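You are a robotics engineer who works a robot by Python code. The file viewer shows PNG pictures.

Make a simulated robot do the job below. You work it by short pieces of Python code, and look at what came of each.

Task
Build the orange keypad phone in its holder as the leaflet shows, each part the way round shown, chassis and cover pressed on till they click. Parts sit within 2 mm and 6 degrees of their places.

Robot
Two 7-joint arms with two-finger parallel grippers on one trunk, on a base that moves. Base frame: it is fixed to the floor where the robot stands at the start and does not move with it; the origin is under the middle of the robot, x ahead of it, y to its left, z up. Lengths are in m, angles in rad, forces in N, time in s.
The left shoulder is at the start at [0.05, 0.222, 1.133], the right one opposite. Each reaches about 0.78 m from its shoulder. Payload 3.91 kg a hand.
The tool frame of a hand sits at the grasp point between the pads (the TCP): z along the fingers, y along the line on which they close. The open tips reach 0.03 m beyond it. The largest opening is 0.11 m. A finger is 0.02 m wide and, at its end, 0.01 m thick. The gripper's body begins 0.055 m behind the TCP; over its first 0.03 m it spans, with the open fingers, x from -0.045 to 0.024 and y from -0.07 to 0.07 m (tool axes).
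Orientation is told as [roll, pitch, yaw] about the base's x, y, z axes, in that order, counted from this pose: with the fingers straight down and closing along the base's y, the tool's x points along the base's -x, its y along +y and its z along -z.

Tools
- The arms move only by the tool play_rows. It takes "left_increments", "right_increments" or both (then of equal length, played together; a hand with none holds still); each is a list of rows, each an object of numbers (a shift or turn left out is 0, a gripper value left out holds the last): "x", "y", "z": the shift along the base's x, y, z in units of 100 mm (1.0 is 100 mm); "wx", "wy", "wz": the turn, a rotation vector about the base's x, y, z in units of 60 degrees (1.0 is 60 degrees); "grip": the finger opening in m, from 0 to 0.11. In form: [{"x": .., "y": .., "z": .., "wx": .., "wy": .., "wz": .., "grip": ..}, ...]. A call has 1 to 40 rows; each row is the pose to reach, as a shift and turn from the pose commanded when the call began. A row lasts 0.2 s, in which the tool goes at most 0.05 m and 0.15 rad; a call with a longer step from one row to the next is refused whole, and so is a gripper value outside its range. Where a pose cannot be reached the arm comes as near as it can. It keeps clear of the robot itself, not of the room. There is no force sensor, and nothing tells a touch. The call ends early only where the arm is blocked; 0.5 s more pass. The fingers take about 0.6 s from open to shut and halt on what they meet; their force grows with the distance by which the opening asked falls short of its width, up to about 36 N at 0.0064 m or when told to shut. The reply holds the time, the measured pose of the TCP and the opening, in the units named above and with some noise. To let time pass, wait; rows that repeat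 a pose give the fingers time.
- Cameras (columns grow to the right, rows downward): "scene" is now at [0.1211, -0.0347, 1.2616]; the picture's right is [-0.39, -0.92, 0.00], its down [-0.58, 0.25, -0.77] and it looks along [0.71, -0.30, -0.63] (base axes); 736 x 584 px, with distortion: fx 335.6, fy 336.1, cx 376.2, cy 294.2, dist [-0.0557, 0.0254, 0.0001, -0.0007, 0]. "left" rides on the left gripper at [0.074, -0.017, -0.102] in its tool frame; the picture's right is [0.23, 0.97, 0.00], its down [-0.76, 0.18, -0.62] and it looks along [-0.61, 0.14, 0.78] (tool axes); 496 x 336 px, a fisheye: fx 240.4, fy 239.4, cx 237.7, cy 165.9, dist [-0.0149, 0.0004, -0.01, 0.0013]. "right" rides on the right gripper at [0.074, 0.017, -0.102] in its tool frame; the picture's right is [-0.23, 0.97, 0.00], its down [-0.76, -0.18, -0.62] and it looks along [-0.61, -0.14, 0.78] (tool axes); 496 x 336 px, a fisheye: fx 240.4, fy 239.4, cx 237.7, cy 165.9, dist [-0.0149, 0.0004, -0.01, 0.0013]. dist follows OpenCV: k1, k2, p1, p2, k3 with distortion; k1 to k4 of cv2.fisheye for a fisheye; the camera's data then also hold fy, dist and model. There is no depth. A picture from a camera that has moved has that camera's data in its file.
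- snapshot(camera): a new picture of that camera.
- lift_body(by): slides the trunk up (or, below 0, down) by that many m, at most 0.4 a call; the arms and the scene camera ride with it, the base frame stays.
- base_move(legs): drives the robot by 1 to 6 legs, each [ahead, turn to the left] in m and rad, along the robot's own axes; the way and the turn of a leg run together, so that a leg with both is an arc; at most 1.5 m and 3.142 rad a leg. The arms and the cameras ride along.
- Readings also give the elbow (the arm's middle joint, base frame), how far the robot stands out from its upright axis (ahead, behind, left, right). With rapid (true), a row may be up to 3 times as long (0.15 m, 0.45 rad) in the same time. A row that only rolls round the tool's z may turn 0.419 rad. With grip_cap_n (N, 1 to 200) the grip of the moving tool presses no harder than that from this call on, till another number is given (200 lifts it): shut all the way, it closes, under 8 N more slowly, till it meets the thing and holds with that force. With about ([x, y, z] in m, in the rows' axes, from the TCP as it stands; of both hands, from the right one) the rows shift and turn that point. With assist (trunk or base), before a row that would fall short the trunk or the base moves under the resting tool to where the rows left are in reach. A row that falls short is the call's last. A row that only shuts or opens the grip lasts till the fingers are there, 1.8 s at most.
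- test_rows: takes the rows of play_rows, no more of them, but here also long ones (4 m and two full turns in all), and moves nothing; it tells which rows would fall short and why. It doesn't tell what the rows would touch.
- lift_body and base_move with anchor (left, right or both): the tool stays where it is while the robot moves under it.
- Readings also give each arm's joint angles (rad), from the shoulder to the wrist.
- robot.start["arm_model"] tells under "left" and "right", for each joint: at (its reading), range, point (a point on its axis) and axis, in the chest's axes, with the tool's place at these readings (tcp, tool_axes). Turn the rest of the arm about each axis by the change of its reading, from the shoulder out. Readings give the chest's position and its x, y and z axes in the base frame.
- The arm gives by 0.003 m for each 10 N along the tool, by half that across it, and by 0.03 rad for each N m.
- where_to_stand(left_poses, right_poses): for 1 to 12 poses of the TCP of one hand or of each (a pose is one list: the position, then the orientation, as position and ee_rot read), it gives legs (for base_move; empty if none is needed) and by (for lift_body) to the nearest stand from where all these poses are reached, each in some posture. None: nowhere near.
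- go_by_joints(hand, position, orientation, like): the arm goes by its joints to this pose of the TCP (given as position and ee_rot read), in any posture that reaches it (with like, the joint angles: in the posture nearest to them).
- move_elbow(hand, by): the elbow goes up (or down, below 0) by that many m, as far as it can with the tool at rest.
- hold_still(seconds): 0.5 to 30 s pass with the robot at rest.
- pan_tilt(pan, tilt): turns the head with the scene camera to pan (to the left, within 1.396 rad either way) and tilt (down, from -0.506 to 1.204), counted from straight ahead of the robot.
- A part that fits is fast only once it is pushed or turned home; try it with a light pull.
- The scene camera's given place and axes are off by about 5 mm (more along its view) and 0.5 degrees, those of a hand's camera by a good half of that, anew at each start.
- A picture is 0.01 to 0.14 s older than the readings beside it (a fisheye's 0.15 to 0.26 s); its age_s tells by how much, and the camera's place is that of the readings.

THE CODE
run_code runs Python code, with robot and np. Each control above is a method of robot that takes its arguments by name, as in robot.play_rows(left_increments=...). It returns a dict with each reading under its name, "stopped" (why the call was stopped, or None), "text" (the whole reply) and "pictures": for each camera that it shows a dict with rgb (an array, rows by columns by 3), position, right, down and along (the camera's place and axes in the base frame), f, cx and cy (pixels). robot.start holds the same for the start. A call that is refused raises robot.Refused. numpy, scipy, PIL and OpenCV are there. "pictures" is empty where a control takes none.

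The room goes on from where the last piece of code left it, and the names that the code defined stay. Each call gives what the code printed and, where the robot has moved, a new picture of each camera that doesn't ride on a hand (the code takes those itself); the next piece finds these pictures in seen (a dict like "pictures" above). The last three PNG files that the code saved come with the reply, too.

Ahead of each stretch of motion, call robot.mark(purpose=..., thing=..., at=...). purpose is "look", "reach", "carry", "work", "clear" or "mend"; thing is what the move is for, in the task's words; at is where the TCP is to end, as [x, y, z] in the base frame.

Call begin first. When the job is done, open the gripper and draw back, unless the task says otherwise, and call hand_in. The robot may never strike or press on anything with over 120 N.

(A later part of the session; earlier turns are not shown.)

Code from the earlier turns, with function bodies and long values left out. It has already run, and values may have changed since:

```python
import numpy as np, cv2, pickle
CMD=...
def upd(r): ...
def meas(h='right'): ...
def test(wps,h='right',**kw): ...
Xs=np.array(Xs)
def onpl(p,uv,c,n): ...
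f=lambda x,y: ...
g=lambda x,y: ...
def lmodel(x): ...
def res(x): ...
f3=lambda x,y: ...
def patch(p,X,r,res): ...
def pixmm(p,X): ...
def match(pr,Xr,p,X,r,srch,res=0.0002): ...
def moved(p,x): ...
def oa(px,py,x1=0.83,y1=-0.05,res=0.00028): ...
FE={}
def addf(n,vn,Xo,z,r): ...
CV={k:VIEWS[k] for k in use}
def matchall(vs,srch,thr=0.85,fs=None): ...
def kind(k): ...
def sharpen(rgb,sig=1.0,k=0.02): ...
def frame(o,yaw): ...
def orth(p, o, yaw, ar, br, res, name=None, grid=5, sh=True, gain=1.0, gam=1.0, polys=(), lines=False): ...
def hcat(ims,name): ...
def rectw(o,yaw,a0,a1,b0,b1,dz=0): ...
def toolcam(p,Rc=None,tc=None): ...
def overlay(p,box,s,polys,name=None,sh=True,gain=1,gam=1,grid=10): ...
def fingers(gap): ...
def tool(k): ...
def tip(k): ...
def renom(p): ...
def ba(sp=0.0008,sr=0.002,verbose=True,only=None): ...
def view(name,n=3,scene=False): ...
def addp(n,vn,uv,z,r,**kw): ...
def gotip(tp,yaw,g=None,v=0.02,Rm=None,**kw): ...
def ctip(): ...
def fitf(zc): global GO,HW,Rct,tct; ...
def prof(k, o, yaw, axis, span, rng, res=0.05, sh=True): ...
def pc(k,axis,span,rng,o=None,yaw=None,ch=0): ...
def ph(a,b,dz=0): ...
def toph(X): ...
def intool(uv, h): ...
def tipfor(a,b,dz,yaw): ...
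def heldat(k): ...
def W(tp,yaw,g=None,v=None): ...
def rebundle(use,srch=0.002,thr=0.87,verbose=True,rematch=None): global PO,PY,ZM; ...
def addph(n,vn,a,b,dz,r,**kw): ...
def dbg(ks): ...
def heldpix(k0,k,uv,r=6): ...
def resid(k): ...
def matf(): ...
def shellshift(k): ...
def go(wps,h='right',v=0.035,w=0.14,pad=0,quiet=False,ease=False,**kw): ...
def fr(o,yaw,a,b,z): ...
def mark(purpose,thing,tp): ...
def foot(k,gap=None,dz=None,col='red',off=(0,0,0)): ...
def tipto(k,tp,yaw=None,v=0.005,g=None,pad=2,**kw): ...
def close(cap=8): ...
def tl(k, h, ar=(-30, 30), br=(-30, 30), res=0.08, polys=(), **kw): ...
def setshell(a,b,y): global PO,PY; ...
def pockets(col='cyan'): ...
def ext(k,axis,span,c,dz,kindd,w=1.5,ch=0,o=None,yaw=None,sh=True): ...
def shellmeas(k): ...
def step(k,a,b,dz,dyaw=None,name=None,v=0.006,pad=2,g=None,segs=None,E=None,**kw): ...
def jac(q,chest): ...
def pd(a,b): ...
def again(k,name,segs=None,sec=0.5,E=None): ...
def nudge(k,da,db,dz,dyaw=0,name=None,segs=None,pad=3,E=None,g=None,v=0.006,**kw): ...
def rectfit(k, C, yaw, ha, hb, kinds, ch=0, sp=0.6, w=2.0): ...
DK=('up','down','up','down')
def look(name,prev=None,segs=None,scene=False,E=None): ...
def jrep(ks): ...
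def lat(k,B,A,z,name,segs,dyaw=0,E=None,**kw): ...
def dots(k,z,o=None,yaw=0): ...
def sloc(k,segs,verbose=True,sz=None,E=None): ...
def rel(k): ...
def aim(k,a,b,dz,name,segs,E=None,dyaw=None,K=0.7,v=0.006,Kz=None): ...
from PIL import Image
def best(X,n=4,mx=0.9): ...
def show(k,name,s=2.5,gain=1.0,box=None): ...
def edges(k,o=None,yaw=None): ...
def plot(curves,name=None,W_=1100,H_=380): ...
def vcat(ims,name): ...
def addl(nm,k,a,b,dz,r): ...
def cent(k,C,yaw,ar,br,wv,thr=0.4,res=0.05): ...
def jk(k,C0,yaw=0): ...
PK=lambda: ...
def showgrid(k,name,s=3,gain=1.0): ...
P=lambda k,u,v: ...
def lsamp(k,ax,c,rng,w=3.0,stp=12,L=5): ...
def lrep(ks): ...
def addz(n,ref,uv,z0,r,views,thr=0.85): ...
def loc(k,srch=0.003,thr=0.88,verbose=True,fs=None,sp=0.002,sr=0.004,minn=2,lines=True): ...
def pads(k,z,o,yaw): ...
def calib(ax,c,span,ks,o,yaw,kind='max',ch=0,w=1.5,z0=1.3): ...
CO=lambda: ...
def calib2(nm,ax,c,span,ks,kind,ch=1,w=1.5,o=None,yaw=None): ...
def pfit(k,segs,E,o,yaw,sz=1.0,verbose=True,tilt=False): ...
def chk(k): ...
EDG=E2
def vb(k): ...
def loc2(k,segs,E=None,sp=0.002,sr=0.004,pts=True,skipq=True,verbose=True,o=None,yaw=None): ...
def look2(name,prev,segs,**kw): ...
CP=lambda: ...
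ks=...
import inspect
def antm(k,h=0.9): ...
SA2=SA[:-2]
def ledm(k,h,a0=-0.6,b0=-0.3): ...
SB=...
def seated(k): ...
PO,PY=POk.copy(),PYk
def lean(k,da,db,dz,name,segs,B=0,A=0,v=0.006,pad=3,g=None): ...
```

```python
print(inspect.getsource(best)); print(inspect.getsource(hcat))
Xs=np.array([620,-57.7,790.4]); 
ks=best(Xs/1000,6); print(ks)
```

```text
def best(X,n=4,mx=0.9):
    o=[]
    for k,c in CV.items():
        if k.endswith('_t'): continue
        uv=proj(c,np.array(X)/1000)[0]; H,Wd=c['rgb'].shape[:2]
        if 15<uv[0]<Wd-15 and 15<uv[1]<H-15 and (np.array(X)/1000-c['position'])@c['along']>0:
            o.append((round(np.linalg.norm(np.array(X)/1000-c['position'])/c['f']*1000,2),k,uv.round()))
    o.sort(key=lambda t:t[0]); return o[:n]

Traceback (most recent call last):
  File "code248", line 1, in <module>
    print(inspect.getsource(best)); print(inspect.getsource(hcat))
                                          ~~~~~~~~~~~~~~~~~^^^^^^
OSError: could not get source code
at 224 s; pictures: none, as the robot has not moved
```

```python
Xs=np.array([621,-57.7,790.4]); ks=best(Xs,200)
for r in ks[:60]: 
    c=CV[r[1]]['position']*1000-Xs; print(r[0],r[1],r[2],c.round(0),end=' | ')
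```

```text
0.6 m3 [234.  67.] [-34.  15. 140.] | 0.61 m2 [234.  66.] [-34.  15. 141.] | 0.65 m1 [232.  62.] [-33.  17. 151.] | 0.9 b2 [408. 138.] [  99. -132.  140.] | 0.9 b3 [408. 139.] [  98. -132.  140.] | 0.93 b1 [404. 134.] [ 100. -133.  148.] | 0.99 n6 [454.  44.] [ -65. -171.  154.] | 0.99 n7 [454.  43.] [ -64. -171.  154.] | 0.99 n8 [454.  42.] [ -62. -171.  154.] | 0.99 n9 [454.  42.] [ -62. -171.  154.] | 0.99 n10 [455.  43.] [ -63. -170.  153.] | 0.99 n11 [454.  42.] [ -62. -170.  153.] | 0.99 n12 [454.  42.] [ -63. -170.  153.] | 0.99 b5 [453.  27.] [ -50. -173.  155.] | 0.99 b6 [453.  28.] [ -51. -172.  155.] | 0.99 b7 [452.  28.] [ -51. -173.  155.] | 0.99 h9 [453.  37.] [ -58. -172.  155.] | 0.99 h10 [453.  37.] [ -58. -172.  155.] | 1.0 b4 [451.  27.] [ -50. -172.  158.] | 1.0 h5 [449.  34.] [ -58. -172.  159.] | 1.0 h6 [450.  36.] [ -58. -172.  157.] | 1.0 h7 [451.  37.] [ -58. -172.  156.] | 1.0 h8 [451.  37.] [ -58. -173.  156.] | 1.0 h11 [451.  38.] [ -59. -172.  157.] | 1.0 h12 [451.  36.] [ -58. -173.  156.] | 1.0 h13 [451.  37.] [ -59. -172.  156.] | 1.0 h17 [451.  36.] [ -58. -172.  157.] | 1.0 h18 [450.  36.] [ -58. -172.  159.] | 1.0 h19 [451.  36.] [ -58. -172.  157.] | 1.01 k6 [451.  67.] [ -87. -166.  155.] | 1.01 k7 [451.  67.] [ -86. -163.  156.] | 1.01 k8 [450.  68.] [ -88. -165.  155.] | 1.01 k9 [449.  66.] [ -87. -165.  156.] | 1.01 k12 [451.  67.] [ -87. -166.  155.] | 1.01 k13 [451.  67.] [ -87. -166.  155.] | 1.01 j7 [445.  84.] [-101. -157.  154.] | 1.01 j8 [447.  85.] [-102. -159.  153.] | 1.01 j9 [447.  85.] [-102. -158.  153.] | 1.01 h15 [449.  35.] [ -58. -173.  160.] | 1.01 h16 [447.  33.] [ -57. -172.  163.] | 1.02 n5 [446.  42.] [ -64. -171.  165.] | 1.02 k4 [449.  66.] [ -87. -166.  158.] | 1.02 k5 [451.  67.] [ -87. -167.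  155.] | 1.02 k10 [452.  67.] [ -87. -167.  155.] | 1.02 k11 [452.  67.] [ -87. -167.  155.] | 1.02 h4 [447.  34.] [ -58. -173.  163.] | 1.02 h14 [445.  34.] [ -58. -173.  164.] | 1.03 j6 [443.  82.] [-102. -159.  159.] | 1.05 a8 [445.  85.] [-108. -163.  161.] | 1.06 m5 [454.  84.] [-105. -173.  156.] | 1.06 a6 [444.  82.] [-105. -164.  163.] | 1.06 a7 [445.  83.] [-106. -164.  163.] | 1.07 m4 [453.  83.] [-105. -173.  158.] | 1.07 m6 [456.  85.] [-107. -174.  155.] | 1.07 a5 [441.  81.] [-106. -163.  167.] | 1.08 a9 [437.  81.] [-108. -162.  173.] | 1.11 v3 [442.  17.] [ -43. -189.  182.] | 1.12 m7 [441. 131.] [-111. -190.  155.] | 1.12 m8 [441. 130.] [-111. -190.  155.] | 1.23 h2 [464. 146.] [ 187. -177.  143.] |
at 224 s; pictures: none, as the robot has not moved
```

```python
ims=[orth(CV[k],Xs/1000,0,(-25,25),(-25,25),0.09,gain=1.3) for k in ('m3','m1','b2','n9','m7','h2')]
def grid_(ims,nc,name):
    w,h_=ims[0].size; nr=(len(ims)+nc-1)//nc; G=Image.new('RGB',(w*nc,h_*nr))
    for i,im in enumerate(ims): G.paste(im,((i%nc)*w,(i//nc)*h_))
    G.save(name)
grid_(ims,3,'a.png')
show('m1','b.png',2.5)
```

```text
at 224 s; pictures: a.png, b.png
```

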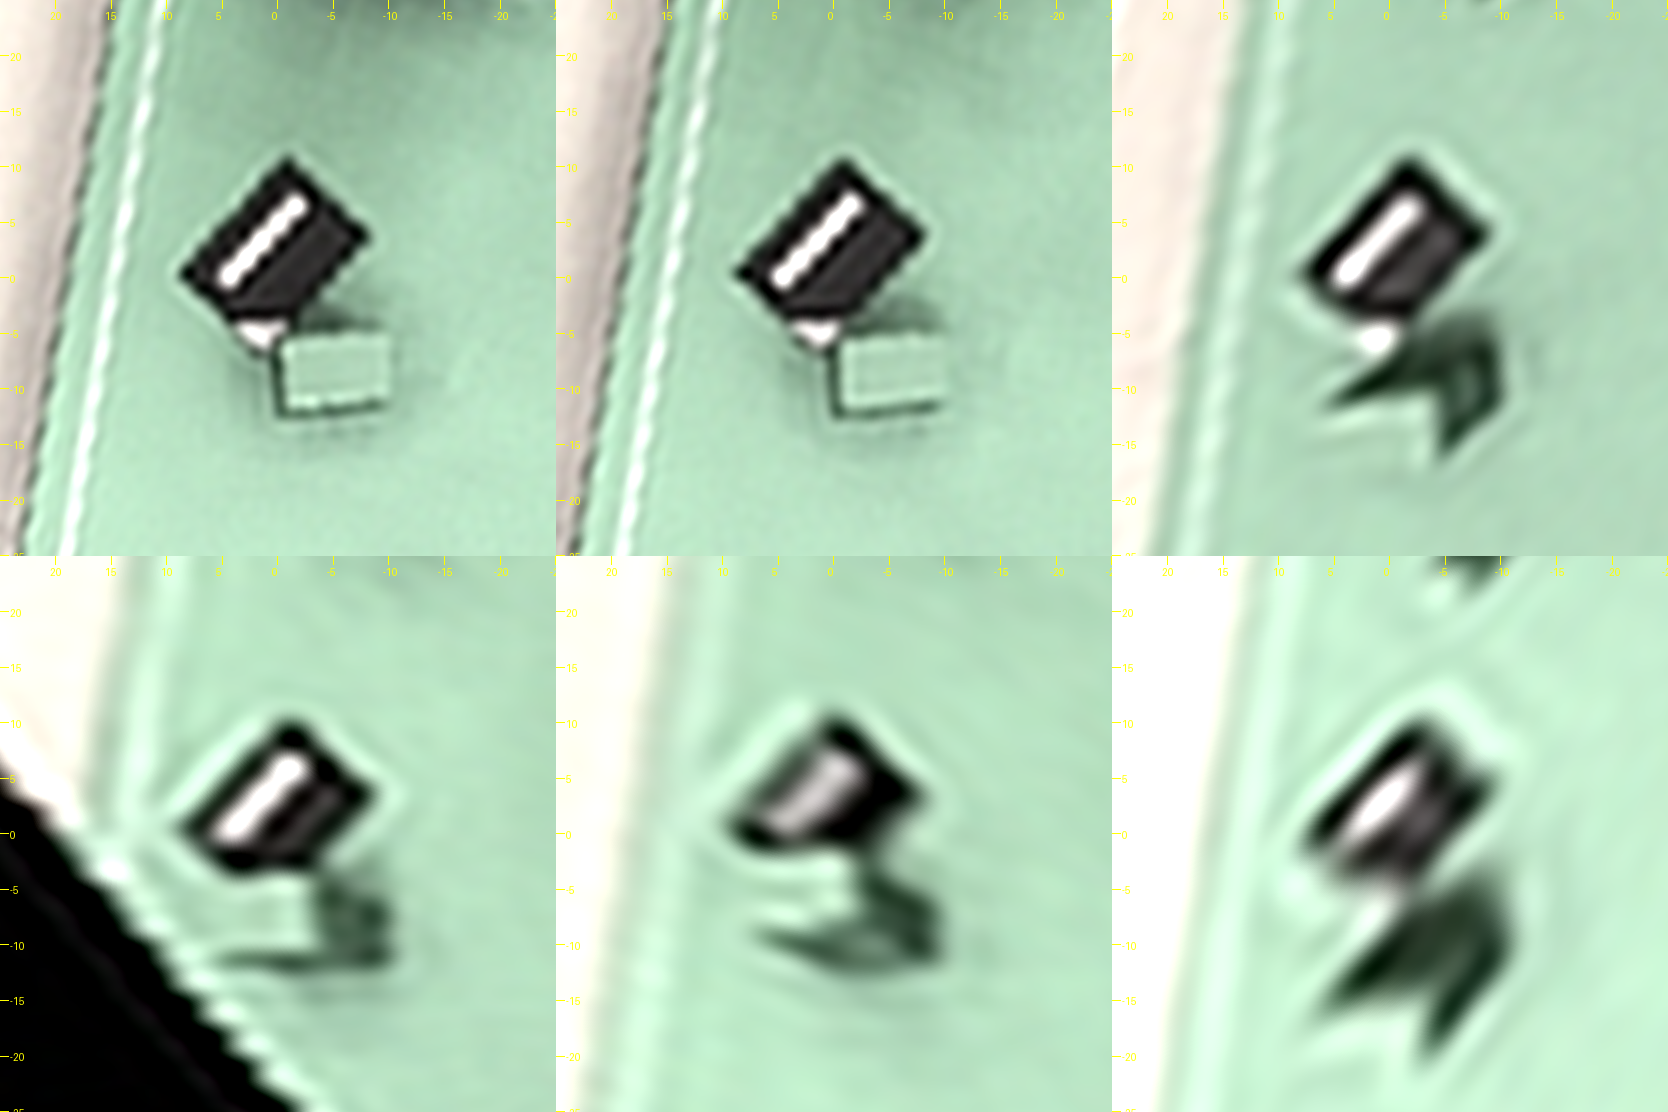

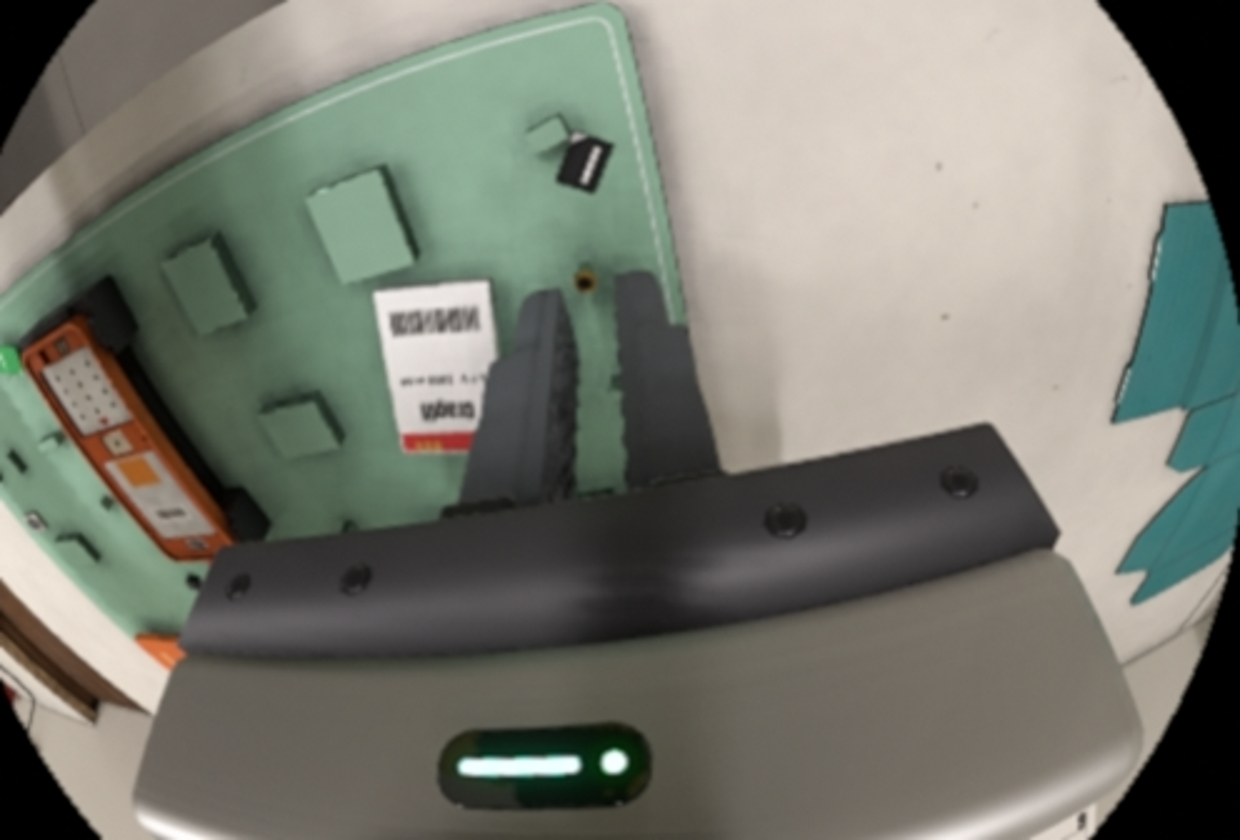

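```python
c=ctip(); mark('clear','yellow LED',c+[0,0,12])
Cs=np.array([623.1,-57.7,790.0]); ys=0.82
go([W(c+[0,0,8],PY)],v=0.008,pad=0,quiet=True)
tg=fr(Cs,ys,5.5,0,799.5)+np.array([1.0,0,0]); mark('reach','microSD card',tg)
c=ctip()
wps=[W(c+[-4,14,10],PY+0.06,0.021),W(c*0.4+tg*0.6+[0,0,22],0.45),W(tg+[3,-8,12],ys-0.03),W(tg,ys,v=0.01)]
print(test(wps)); go(wps,v=0.035,pad=3)
look('d1',None)
showgrid('d1','a.png',2.5)
orth(CV['d1'],Cs/1000,ys,(-22,22),(-25,25),0.05,name='b.png',polys=foot('d1',dz=790))
```

```text
every row is in reach
t 227.8 stop None err [-0.5  2.7 -1.9] rerr [-0.003 -0.003  0.001] gap 0.0216 q [ 1.42  0.45 -1.37  1.87  1.47 -1.74  0.82] chest z 1.0118 tilt [0.0, 0.0]
d1 4 FL med 0.19 tip [627.54 -53.59 799.42] tip-cmd [-0.31  0.09 -0.08] rot [-0.8 -1.4  1.5] read-cmd [-0.5  2.7 -1.9] bad []
at 228 s; pictures: scene, a.png, b.png
```

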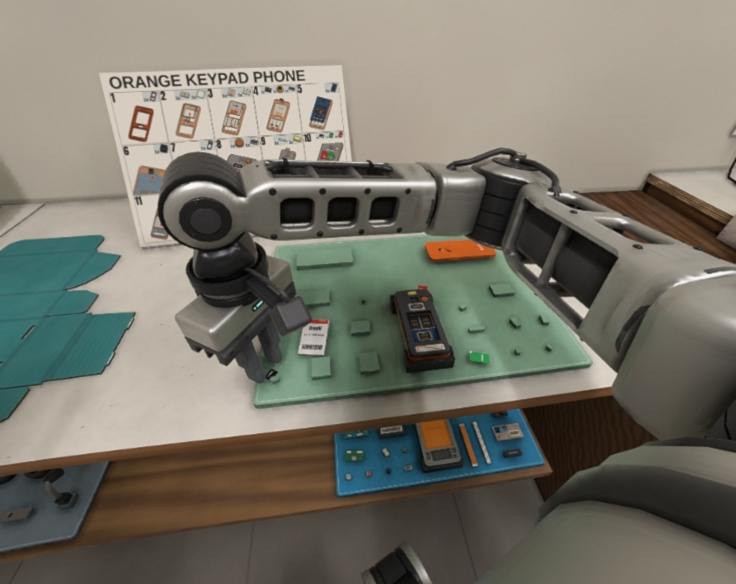

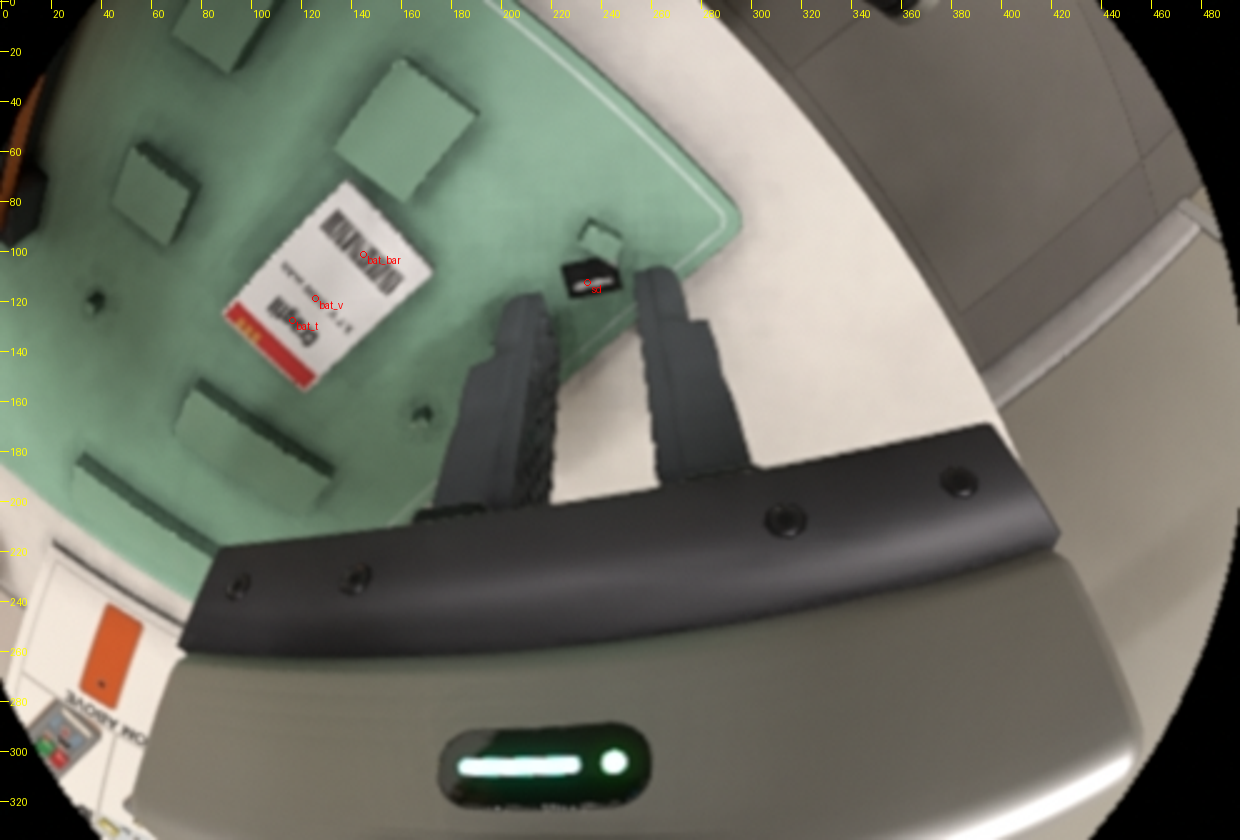

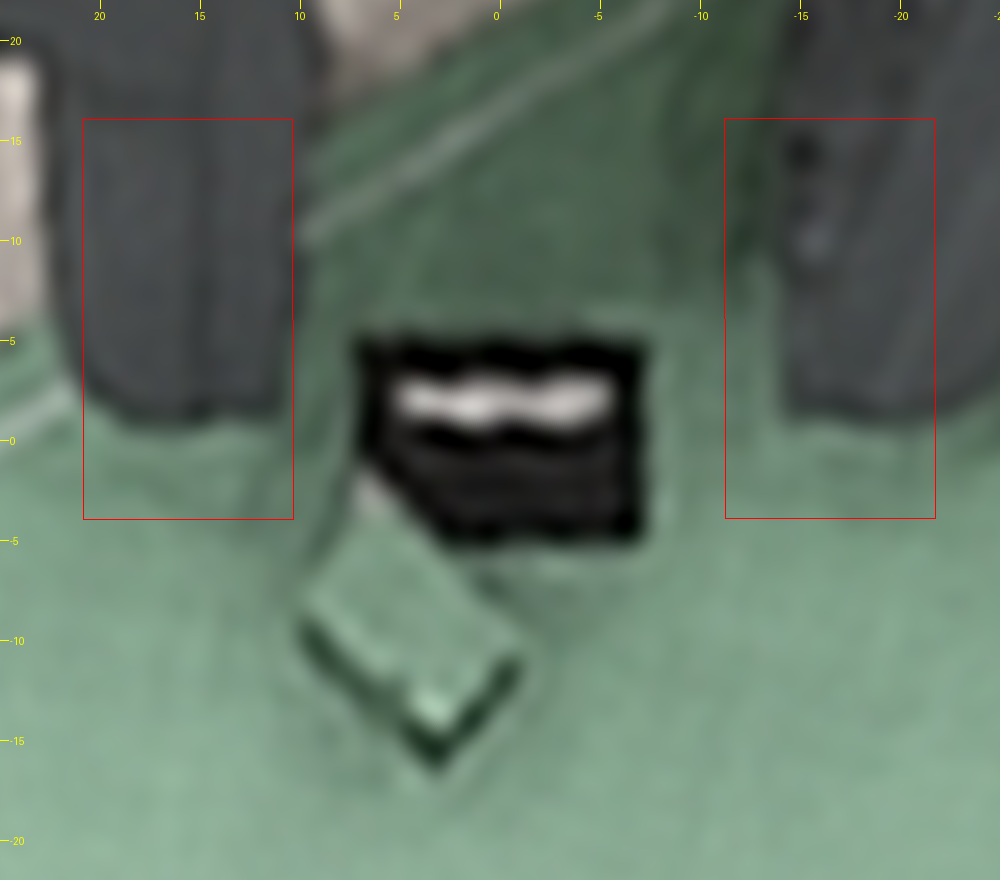

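```python
Cs2,ys2,ha,hb=rectfit('d1',Cs,ys,5.3,7.2,DK,ch=1,w=1.3)
for z in (789.2,790,790.8):
    for k in ('m3','d1','b2'):
        a,b,_=cent(k,[Cs[0],Cs[1],z],ys,(0,4.5),(-6.5,6.5),[1,1,1],0.5); print(z,k,round(a,2),round(b,2),end=' | ')
    print()
FE['sd']['gone']=True
tg=fr(Cs,ys,5.6,0,788.5); mark('reach','microSD card',tg)
tipto('d1',tg,ys,v=0.006,pad=2)
look('d2','d1')
tl('d2',789.8-tip('d2')[2]*1000,(-22,14),(-25,25),0.05,name='a.png')
```

```text
d1 C [623.31 -58.11 790.  ] yaw 0.8681 size 10.27 13.62 {'+a': (4.95, 5.25), '-a': (-5.27, -5.07), '+b': (6.03, 7.37), '-b': (-6.92, -6.92)}
789.2 m3 2.02 0.07 | 789.2 d1 2.25 -0.47 | 789.2 b2 1.87 1.82 | 
790 m3 1.93 0.28 | 790 d1 1.87 -0.38 | 790 b2 1.68 0.9 | 
790.8 m3 1.84 0.49 | 790.8 d1 1.49 -0.29 | 790.8 b2 1.5 -0.02 | 
move [ -0.62  -0.02 -10.92]
t 228.7 stop None err [ 1.   2.2 -0.7] rerr [-0.001 -0.004  0.002] gap 0.0216 q [ 1.4   0.45 -1.38  1.87  1.45 -1.72  0.82] chest z 1.0118 tilt [-0.0001, 0.0]
d2 3 F med 0.31 tip [627.75 -53.16 790.38] tip-cmd [0.52 0.53 1.8 ] rot [ 0.7 -1.  -1.8] read-cmd [ 1.   2.2 -0.7] bad []
at 229 s; pictures: scene, a.png
```

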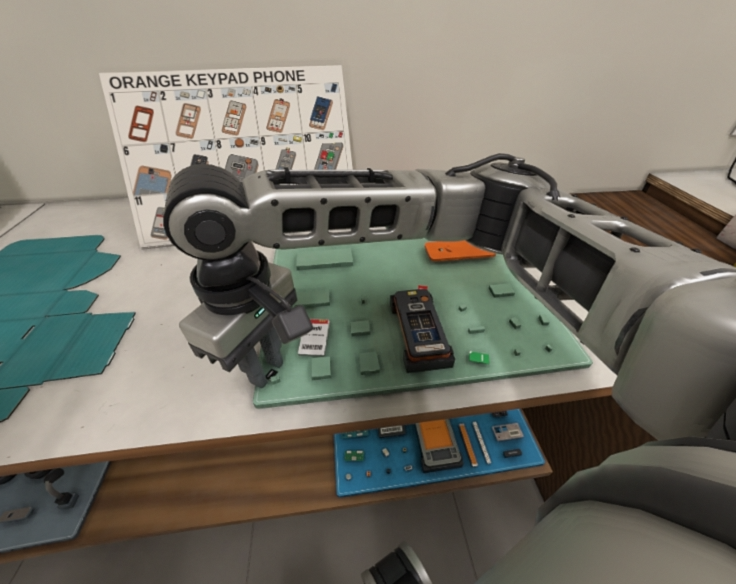

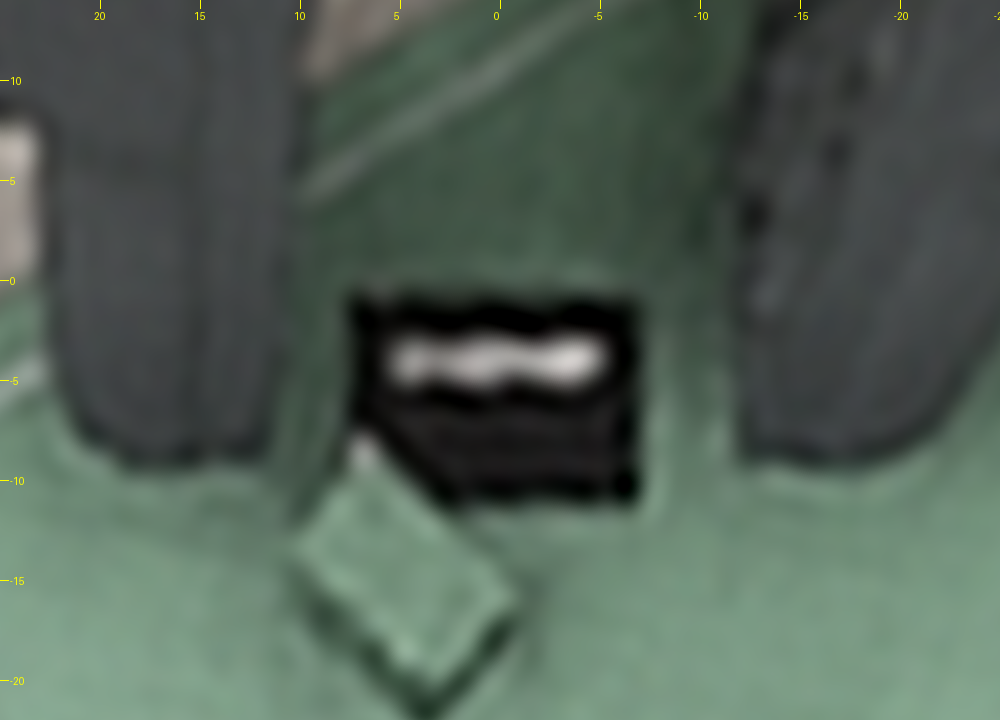

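```python
def sdm(k,h,a0=-3.9,b0=0):
    tl(k,h); a,b,cov=cent(k+'_t',[0,0,h],0,(a0-2.3,a0+2.3),(b0-6.3,b0+6.3),[1,1,1],0.45); 
    print(k,'text a %.2f b %.2f slope %.3f sd'%(a,b,-cov[0,1]/cov[1,1]),np.sqrt(np.diag(cov)).round(2)); return a,b
sdm('d2',0.6,-4.5)
go([W(ctip(),CMD['right'][1],0.012)],grip_cap_n=5.5,pad=2)
look('d3','d2')
sdm('d3',0.6,-4.5)
tl('d3',0.6,(-22,14),(-25,25),0.05,name='a.png')
```

```text
d2 text a -4.67 b -0.64 slope 0.009 sd [0.47 2.49]
t 229.9 stop None err [ 0.8  1.8 -0.8] rerr [ 0.001 -0.001  0.001] gap 0.0145 q [ 1.4   0.45 -1.38  1.87  1.45 -1.72  0.82] chest z 1.0118 tilt [-0.0003, 0.0]
d3 3 F med 0.22 tip [627.34 -53.41 790.07] tip-cmd [0.1  0.29 1.49] rot [ 0.4 -0.4 -1. ] read-cmd [ 0.8  1.8 -0.8] bad []
d3 text a -4.11 b -0.99 slope -0.012 sd [0.47 2.38]
at 230 s; pictures: scene, a.png
```

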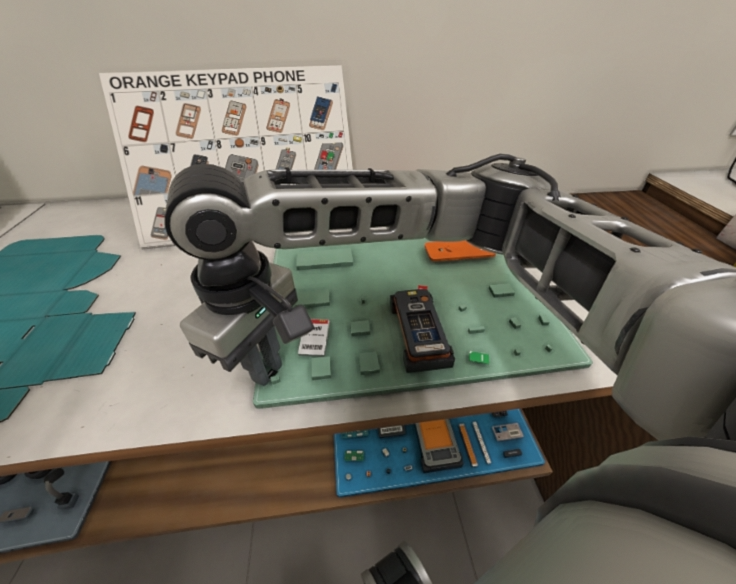

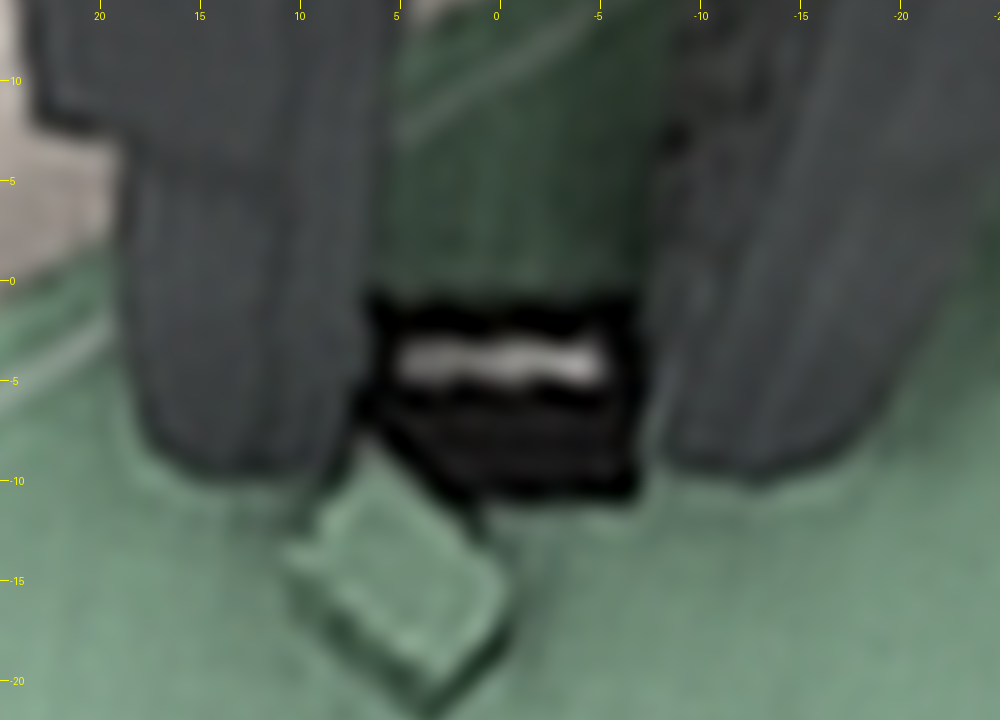

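```python
HELD=np.array([6.3,0,-0.6]); YR=PY+np.pi
mark('carry','microSD card',tipfor(-26.67,-0.16,2.5,YR))
c=ctip(); Rm=CMD['right'][1]; _,ea_,eb_=frame([0,0,0],ys)
go([W(c+[0,0,4]+0.7*ea_,Rm,v=0.003),W(c+[0,0,14]+1.5*ea_,Rm,v=0.006)],pad=2)
look('d4','d3')
sdm('d4',0.6,-4.2)
tl('d4',0.6,(-22,14),(-25,25),0.05,name='a.png')
```

```text
t 231.2 stop None err [-0.6  0.5 -0.3] rerr [ 0.002 -0.004  0.001] gap 0.0145 q [ 1.42  0.45 -1.36  1.87  1.48 -1.74  0.83] chest z 1.0118 tilt [0.0, 0.0]
d4 3 FL med 0.22 tip [627.87 -52.69 804.11] tip-cmd [-0.39 -0.09  1.53] rot [-1.  -2.   1.1] read-cmd [-0.6  0.5 -0.3] bad []
d4 text a -3.35 b -0.25 slope -0.003 sd [0.47 2.26]
at 231 s; pictures: scene, a.png
```

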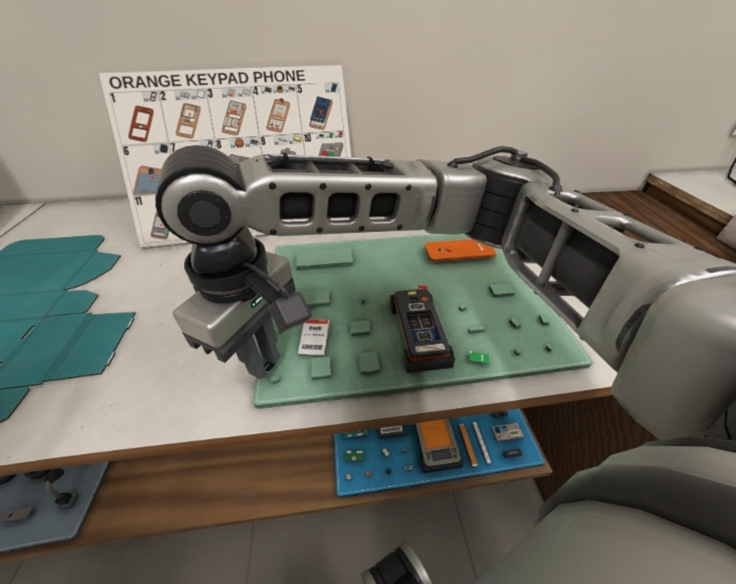

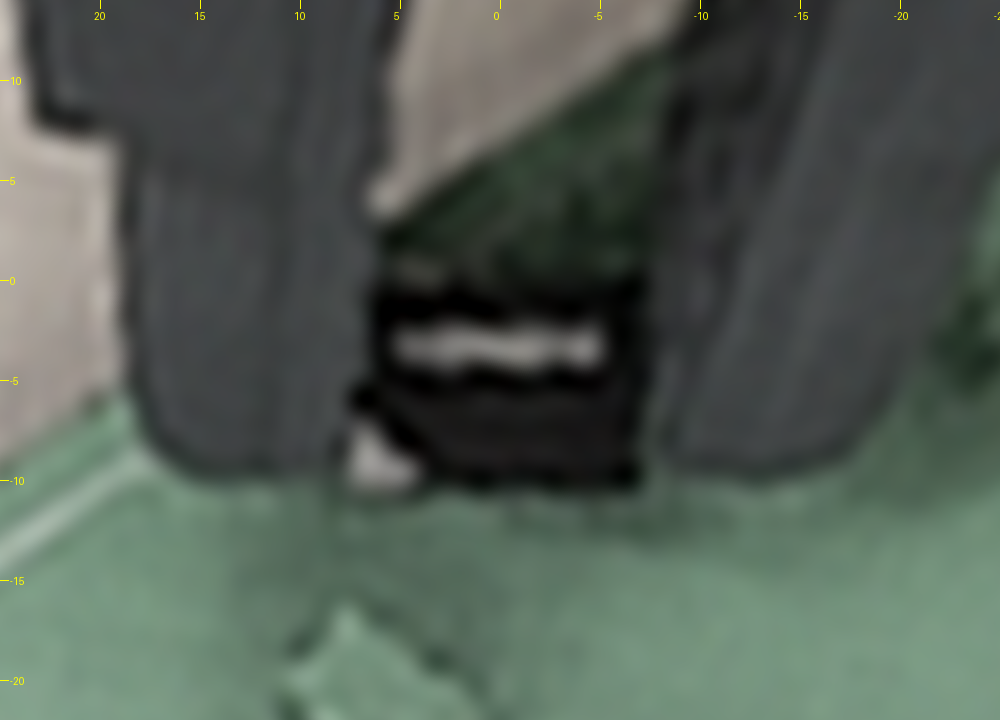

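```python
HELD=np.array([6.0,0,-2.0]); YR=PY+np.pi
c=ctip(); tgt=tipfor(-26.67,-0.16,3.0,YR)-np.array([-0.5,0.5,0.8])
wps=[W(c+[0,-12,22],ys+0.12),W(c*0.5+tgt*0.5+[0,0,26],1.9),W(tgt+[0,8,12],YR-0.05),W(tgt,YR,v=0.008)]
print(test(wps)); go(wps,v=0.03,pad=3)
look('d5',None)
sdm('d5',2.0,-4.2)
showgrid('d5','a.png',2.5)
orth(CV['d5'],PO,PY,(-60,60),(-35,35),0.1,name='b.png',polys=CP(),gain=1.5)
```

```text
every row is in reach
t 235.5 stop None err [-1.4  1.3  0.9] rerr [-0.002  0.001 -0.001] gap 0.0145 q [ 1.44  1.2  -1.29  2.32  1.64 -1.72 -1.6 ] chest z 1.0073 tilt [0.0, 0.0]
d5 6 F med 0.15 tip [ 601.08 -251.76  820.66] tip-cmd [-0.71  0.96  1.19] rot [-3.  -3.9  0.4] read-cmd [-1.4  1.3  0.9] bad []
d5 text a -4.06 b -0.04 slope 0.015 sd [0.51 1.72]
at 236 s; pictures: scene, a.png, b.png
```

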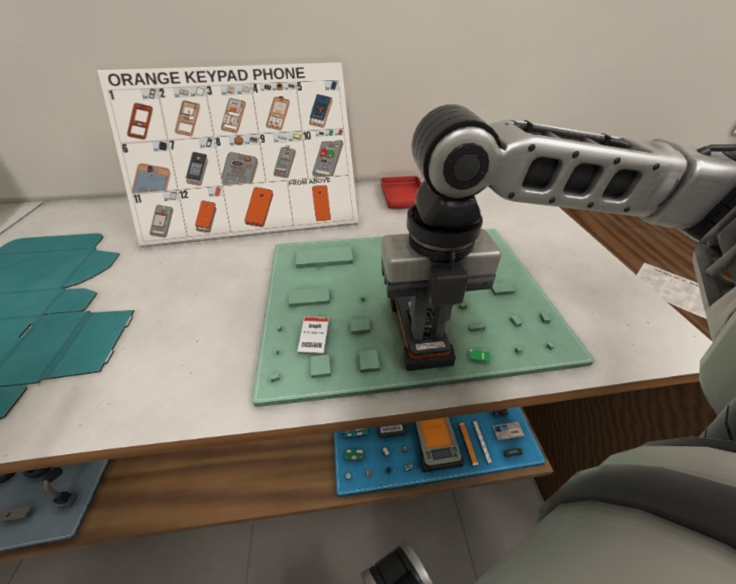

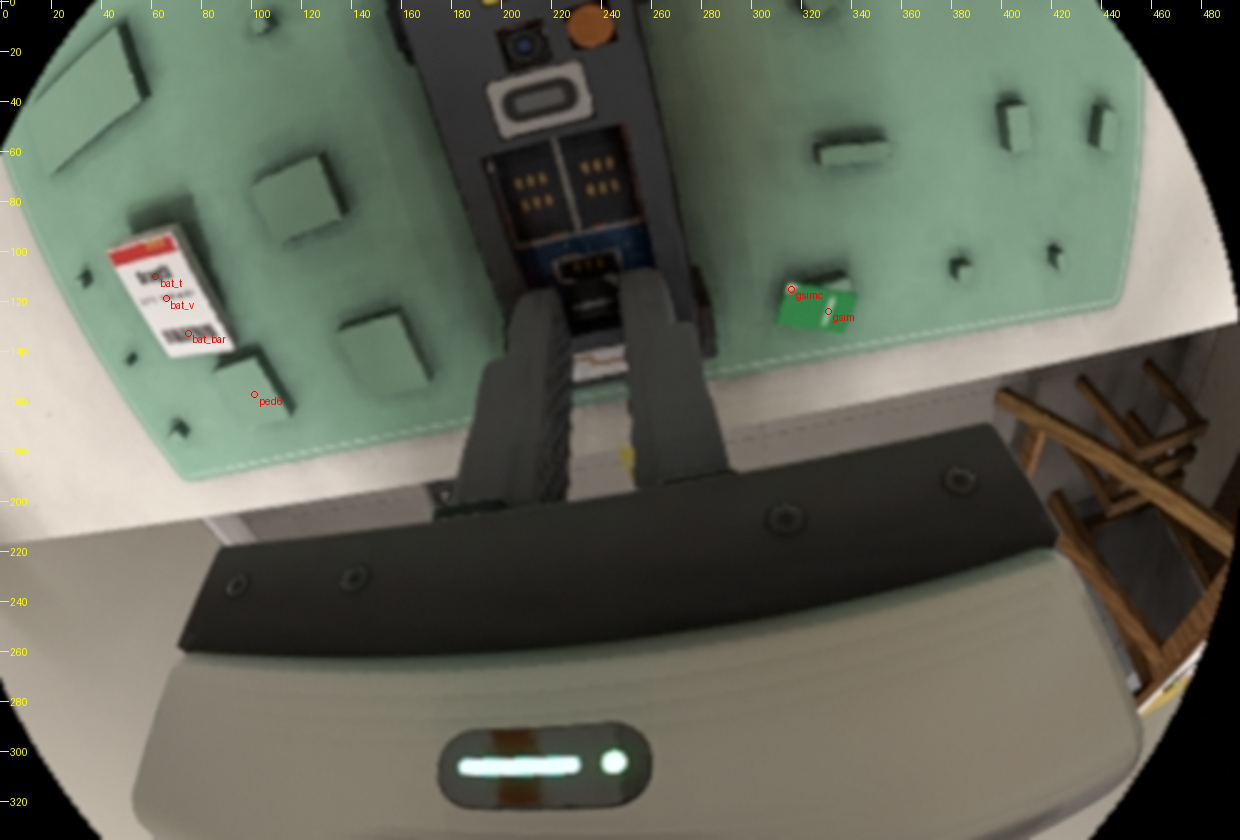

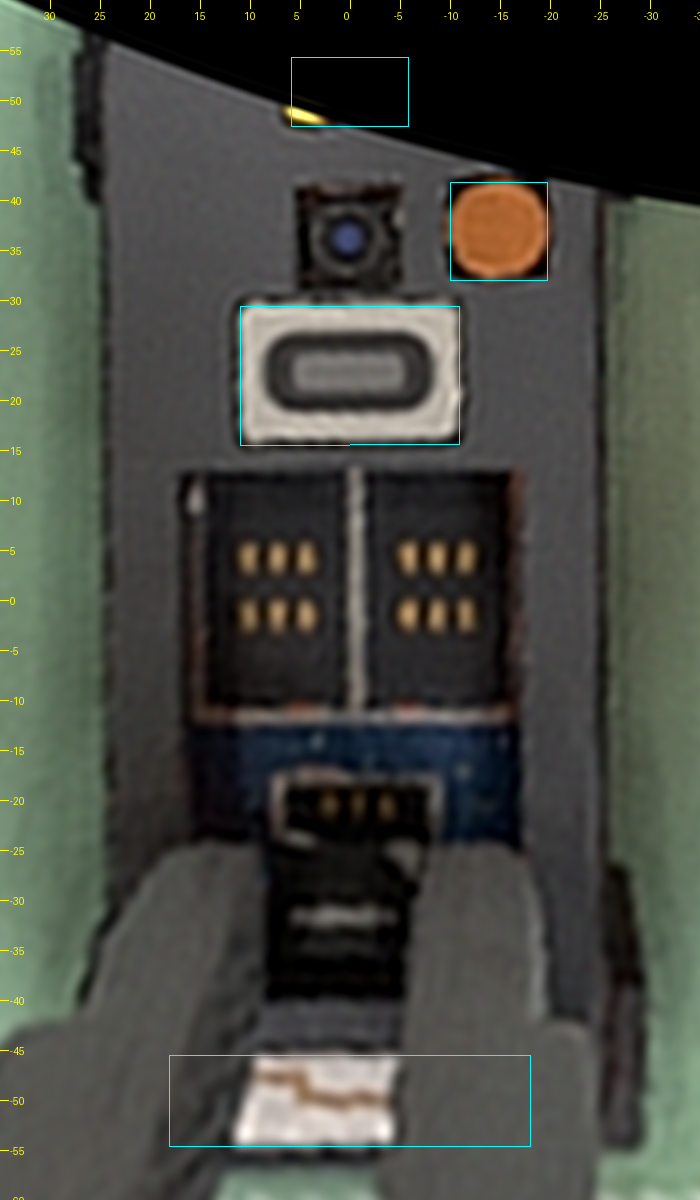

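```python
EDG.update(kT=('a',29.3,0,'down',0),kB=('a',15.5,0,'up',0),kL=('b',10.7,0,'down',0),kR=('b',-10.9,0,'up',0))
SR=[('simB',2,13),('simB',-13,-2),('simM',-12,-1),('simM',-1,9),('simL',-12,6),('sdT',-6,6),('sdL',-25,-21.5),('sdR',-25,-21.5),('kT',-8,8),('kB',-8,8),('kL',18,27),('kR',18,27)]
sloc('d5',SR); print(heldat('d5')); seated('d5')
# gold contacts as a cross-check between front and rear views
def gold(k,dz=-6.6):
    o=[]
    for (a,b) in ((-0.85,8.1),(-0.85,-8.4)):
        x,y,_=cent(k,PO*1000+[0,0,dz],PY,(a-7,a+7),(b-5,b+5),[1,0,-1],0.35); o+= [x,y]
    return np.round(o,2)
print(gold('d5'))
POk,PYk=PO.copy(),PY
for k,sg in (('l7',SB),('s8',SB),('a9',SA2)):
    sloc(k,sg,verbose=False); print(k,gold(k),toph(CV[k]['position']*1000).round(0))
PO,PY=POk.copy(),PYk
orth(CV['d5'],PO+[0,0,-0.00545],PY,(-40,15),(-25,25),0.05,name='b.png',polys=[(rectw(PO,PY,-32.86,-20.48,-8.32,8.0,dz=-0.00545),'cyan')],gain=2)
```

```text
shell shift [ 0.83 -0.08 -0.11] -0.0061 res simB:-0.01 simB:-0.05 simM:-0.00 simM:0.02 simL:-0.04 sdT:0.07 sdL:0.09 sdR:-0.07 kT:-0.20 kB:0.16 kL:0.07 kR:-0.05
(array([-27.4 ,   0.24,   5.45]), np.float64(3.42), array([0.0023, 0.0044, 3.1399]))
d5 speaker [22.38 -0.08 13.44 21.72] vib [ 36.64 -15.05] cam [35.66  0.23]
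[-0.96  8.13 -0.68 -8.17]
l7 [-0.79  8.04 -1.14 -8.07] [-21.  16. 136.]
s8 [-0.93  8.03 -0.9  -8.05] [-51.  15. 134.]
a9 [-1.55  8.19 -1.44 -8.48] [-125.   16.  146.]
at 236 s; pictures: b.png
```

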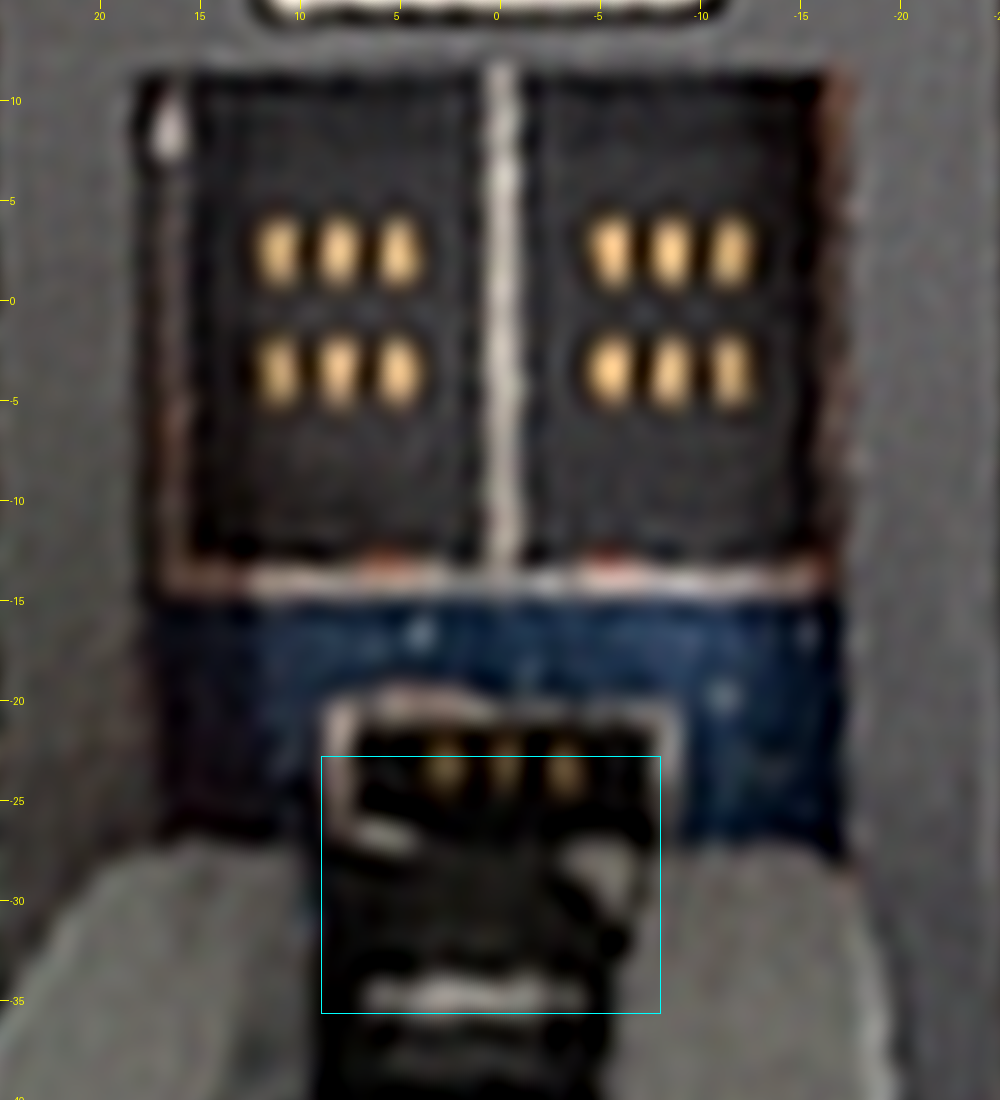

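```python
lat('d5',0.9,-0.2,-2.6,'d6',SR)
sdm('d6',2.0,-4.2)
```

```text
t 236.4 stop None err [-1.   2.3 -0.8] rerr [-0.002  0.001 -0.001] gap 0.0145 q [ 1.43  1.2  -1.3   2.32  1.63 -1.71 -1.6 ] chest z 1.0073 tilt [0.0, 0.0]
d6 5 F med 0.16 tip [ 602.26 -252.05  817.89] tip-cmd [-0.32  1.15  1.01] rot [-3.8 -2.8 -0. ] read-cmd [-1.   2.3 -0.8] bad []
shell shift [ 0.97 -0.03 -0.05] -0.0039 res simB:0.05 simB:-0.06 simM:-0.00 simM:-0.01 simL:0.05 sdT:0.00 sdL:0.03 sdR:-0.07 kT:-0.10 kB:0.12 kL:0.03 kR:-0.03
HELD at [-26.32   0.16   2.61] 0.59 [0.0033 0.0035 3.1372]
  moved B,A,z [ 1.21  0.11 -2.78]
d6 text a -4.06 b -0.08 slope 0.011 sd [0.51 1.69]
at 236 s; pictures: scene
```

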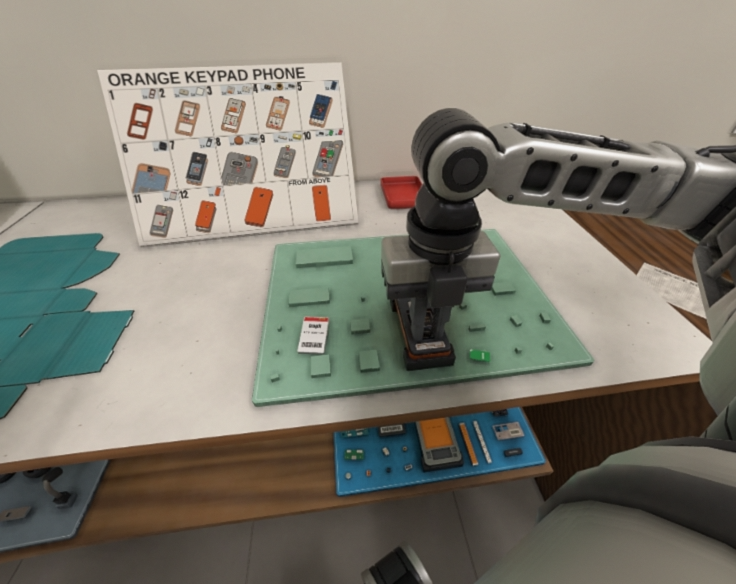

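```python
mark('clear','microSD card',ctip())
go([W(ctip(),CMD['right'][1],0.0185)],pad=2,grip_cap_n=20)
look('d7','d6',SR[:5]+SR[8:])
orth(CV['d7'],PO+[0,0,-0.00545],PY,(-42,-10),(-20,20),0.04,name='b.png',polys=[(rectw(PO,PY,-32.86,-20.48,-8.32,8.0,dz=-5.45),'cyan')],gain=2.5)
```

```text
t 237.2 stop None err [-1.   2.3 -0.8] rerr [-0.002  0.001 -0.001] gap 0.0186 q [ 1.43  1.2  -1.3   2.32  1.63 -1.71 -1.6 ] chest z 1.0073 tilt [0.0, 0.0]
d7 5 F med 0.14 tip [ 602.28 -252.08  817.91] tip-cmd [-0.3   1.13  1.04] rot [-3.8 -2.7 -0.1] read-cmd [-1.   2.3 -0.8] bad []
shell shift [ 0.99  0.   -0.01] -0.0062 res simB:0.03 simB:-0.07 simM:-0.04 simM:0.01 simL:0.01 kT:-0.08 kB:0.14 kL:0.05 kR:-0.03
HELD at [-26.32   0.05   2.59] 0.57 [0.0033 0.0033 3.1394]
at 237 s; pictures: scene, b.png
```

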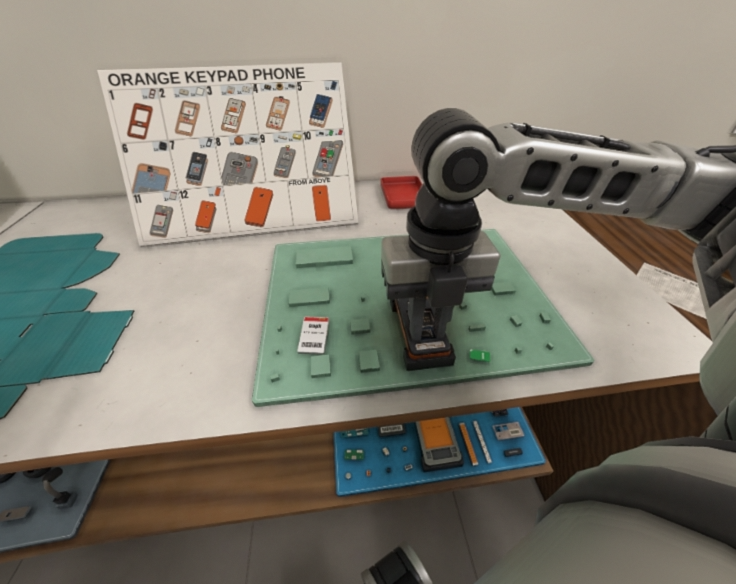

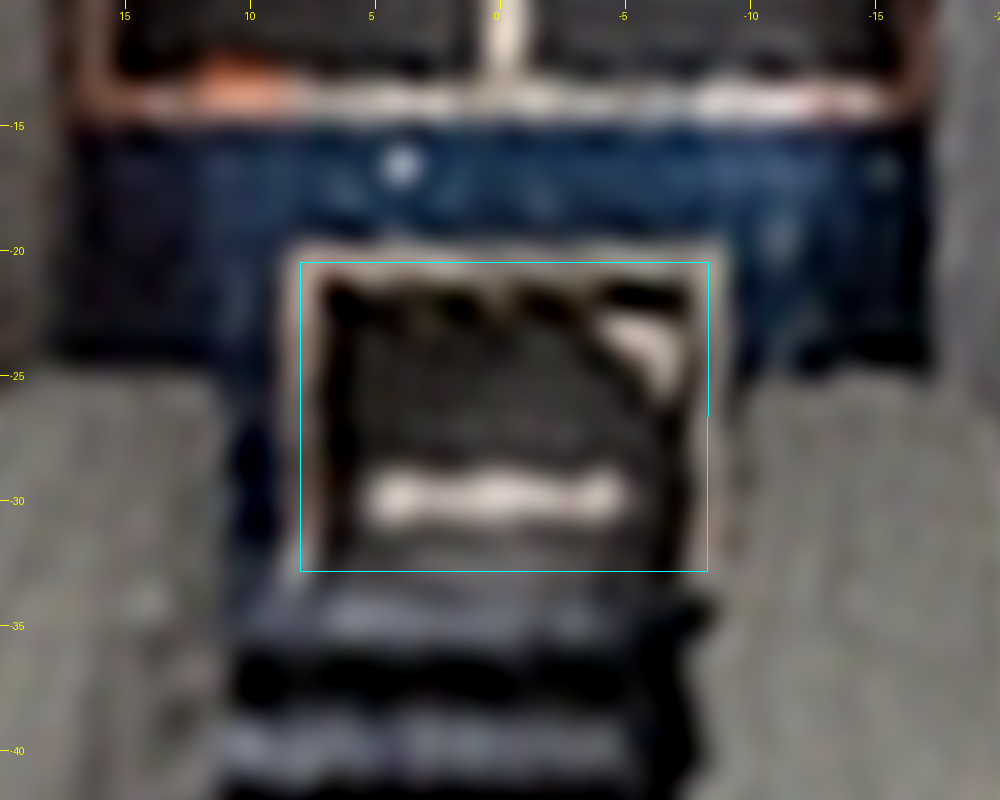

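```python
HELD=np.array([0,0,0.]); 
def sdp(k,dz=-5.45):
    a,b,cov=cent(k,PO*1000+[0,0,dz],PY,(-31.6,-26.6),(-6.3,6.0),[1,1,1],0.45); print(k,'SD text a %.2f b %.2f slope %.3f'%(a,b,-cov[0,1]/cov[1,1]),'cam',toph(CV[k]['position']*1000).round(0))
sdp('d7')
t0=tip('d7')*1000; c=ctip(); Rm=CMD['right'][1]
d1_=ph(-25.6,-0.16,1.0)-t0; d2_=ph(-25.6,-0.16,-4.5)-t0
mark('mend','microSD card',c+d2_)
go([W(c+d1_*[0.5,0.5,1],Rm,0.007,v=0.004),W(c+d1_,Rm,v=0.004),W(c+d2_,Rm,v=0.003)],pad=3)
SR2=SR[:5]+SR[8:]
look('d8','d7',SR2[2:])
orth(CV['d8'],PO+[0,0,-0.00545],PY,(-42,-5),(-20,20),0.04,name='b.png',polys=[(rectw(PO,PY,-32.86,-20.48,-8.32,8.0,dz=-5.45),'cyan')],gain=2.5)
```

```text
d7 SD text a -30.03 b 0.32 slope 0.013 cam [ 40. -16. 135.]
t 238.7 stop None err [ 0.1  2.3 -1.4] rerr [-0.002  0.001 -0.001] gap 0.0069 q [ 1.42  1.2  -1.3   2.3   1.61 -1.7  -1.62] chest z 1.0073 tilt [0.0, 0.0]
d8 3 F med 0.26 tip [ 608.18 -251.87  811.39] tip-cmd [-0.97  2.72 -0.42] rot [-1.6  1.6 -1.5] read-cmd [ 0.1  2.3 -1.4] bad []
shell shift [ 0.59  1.2  -0.21] -0.0034 res simM:0.06 simM:0.06 simL:-0.14 kT:-0.23 kB:0.23 kL:-0.04 kR:0.04
HELD at [-26.13   0.17  -5.75] -5.75 [ 0.0019 -0.0012  3.1352]
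at 239 s; pictures: scene, b.png
```

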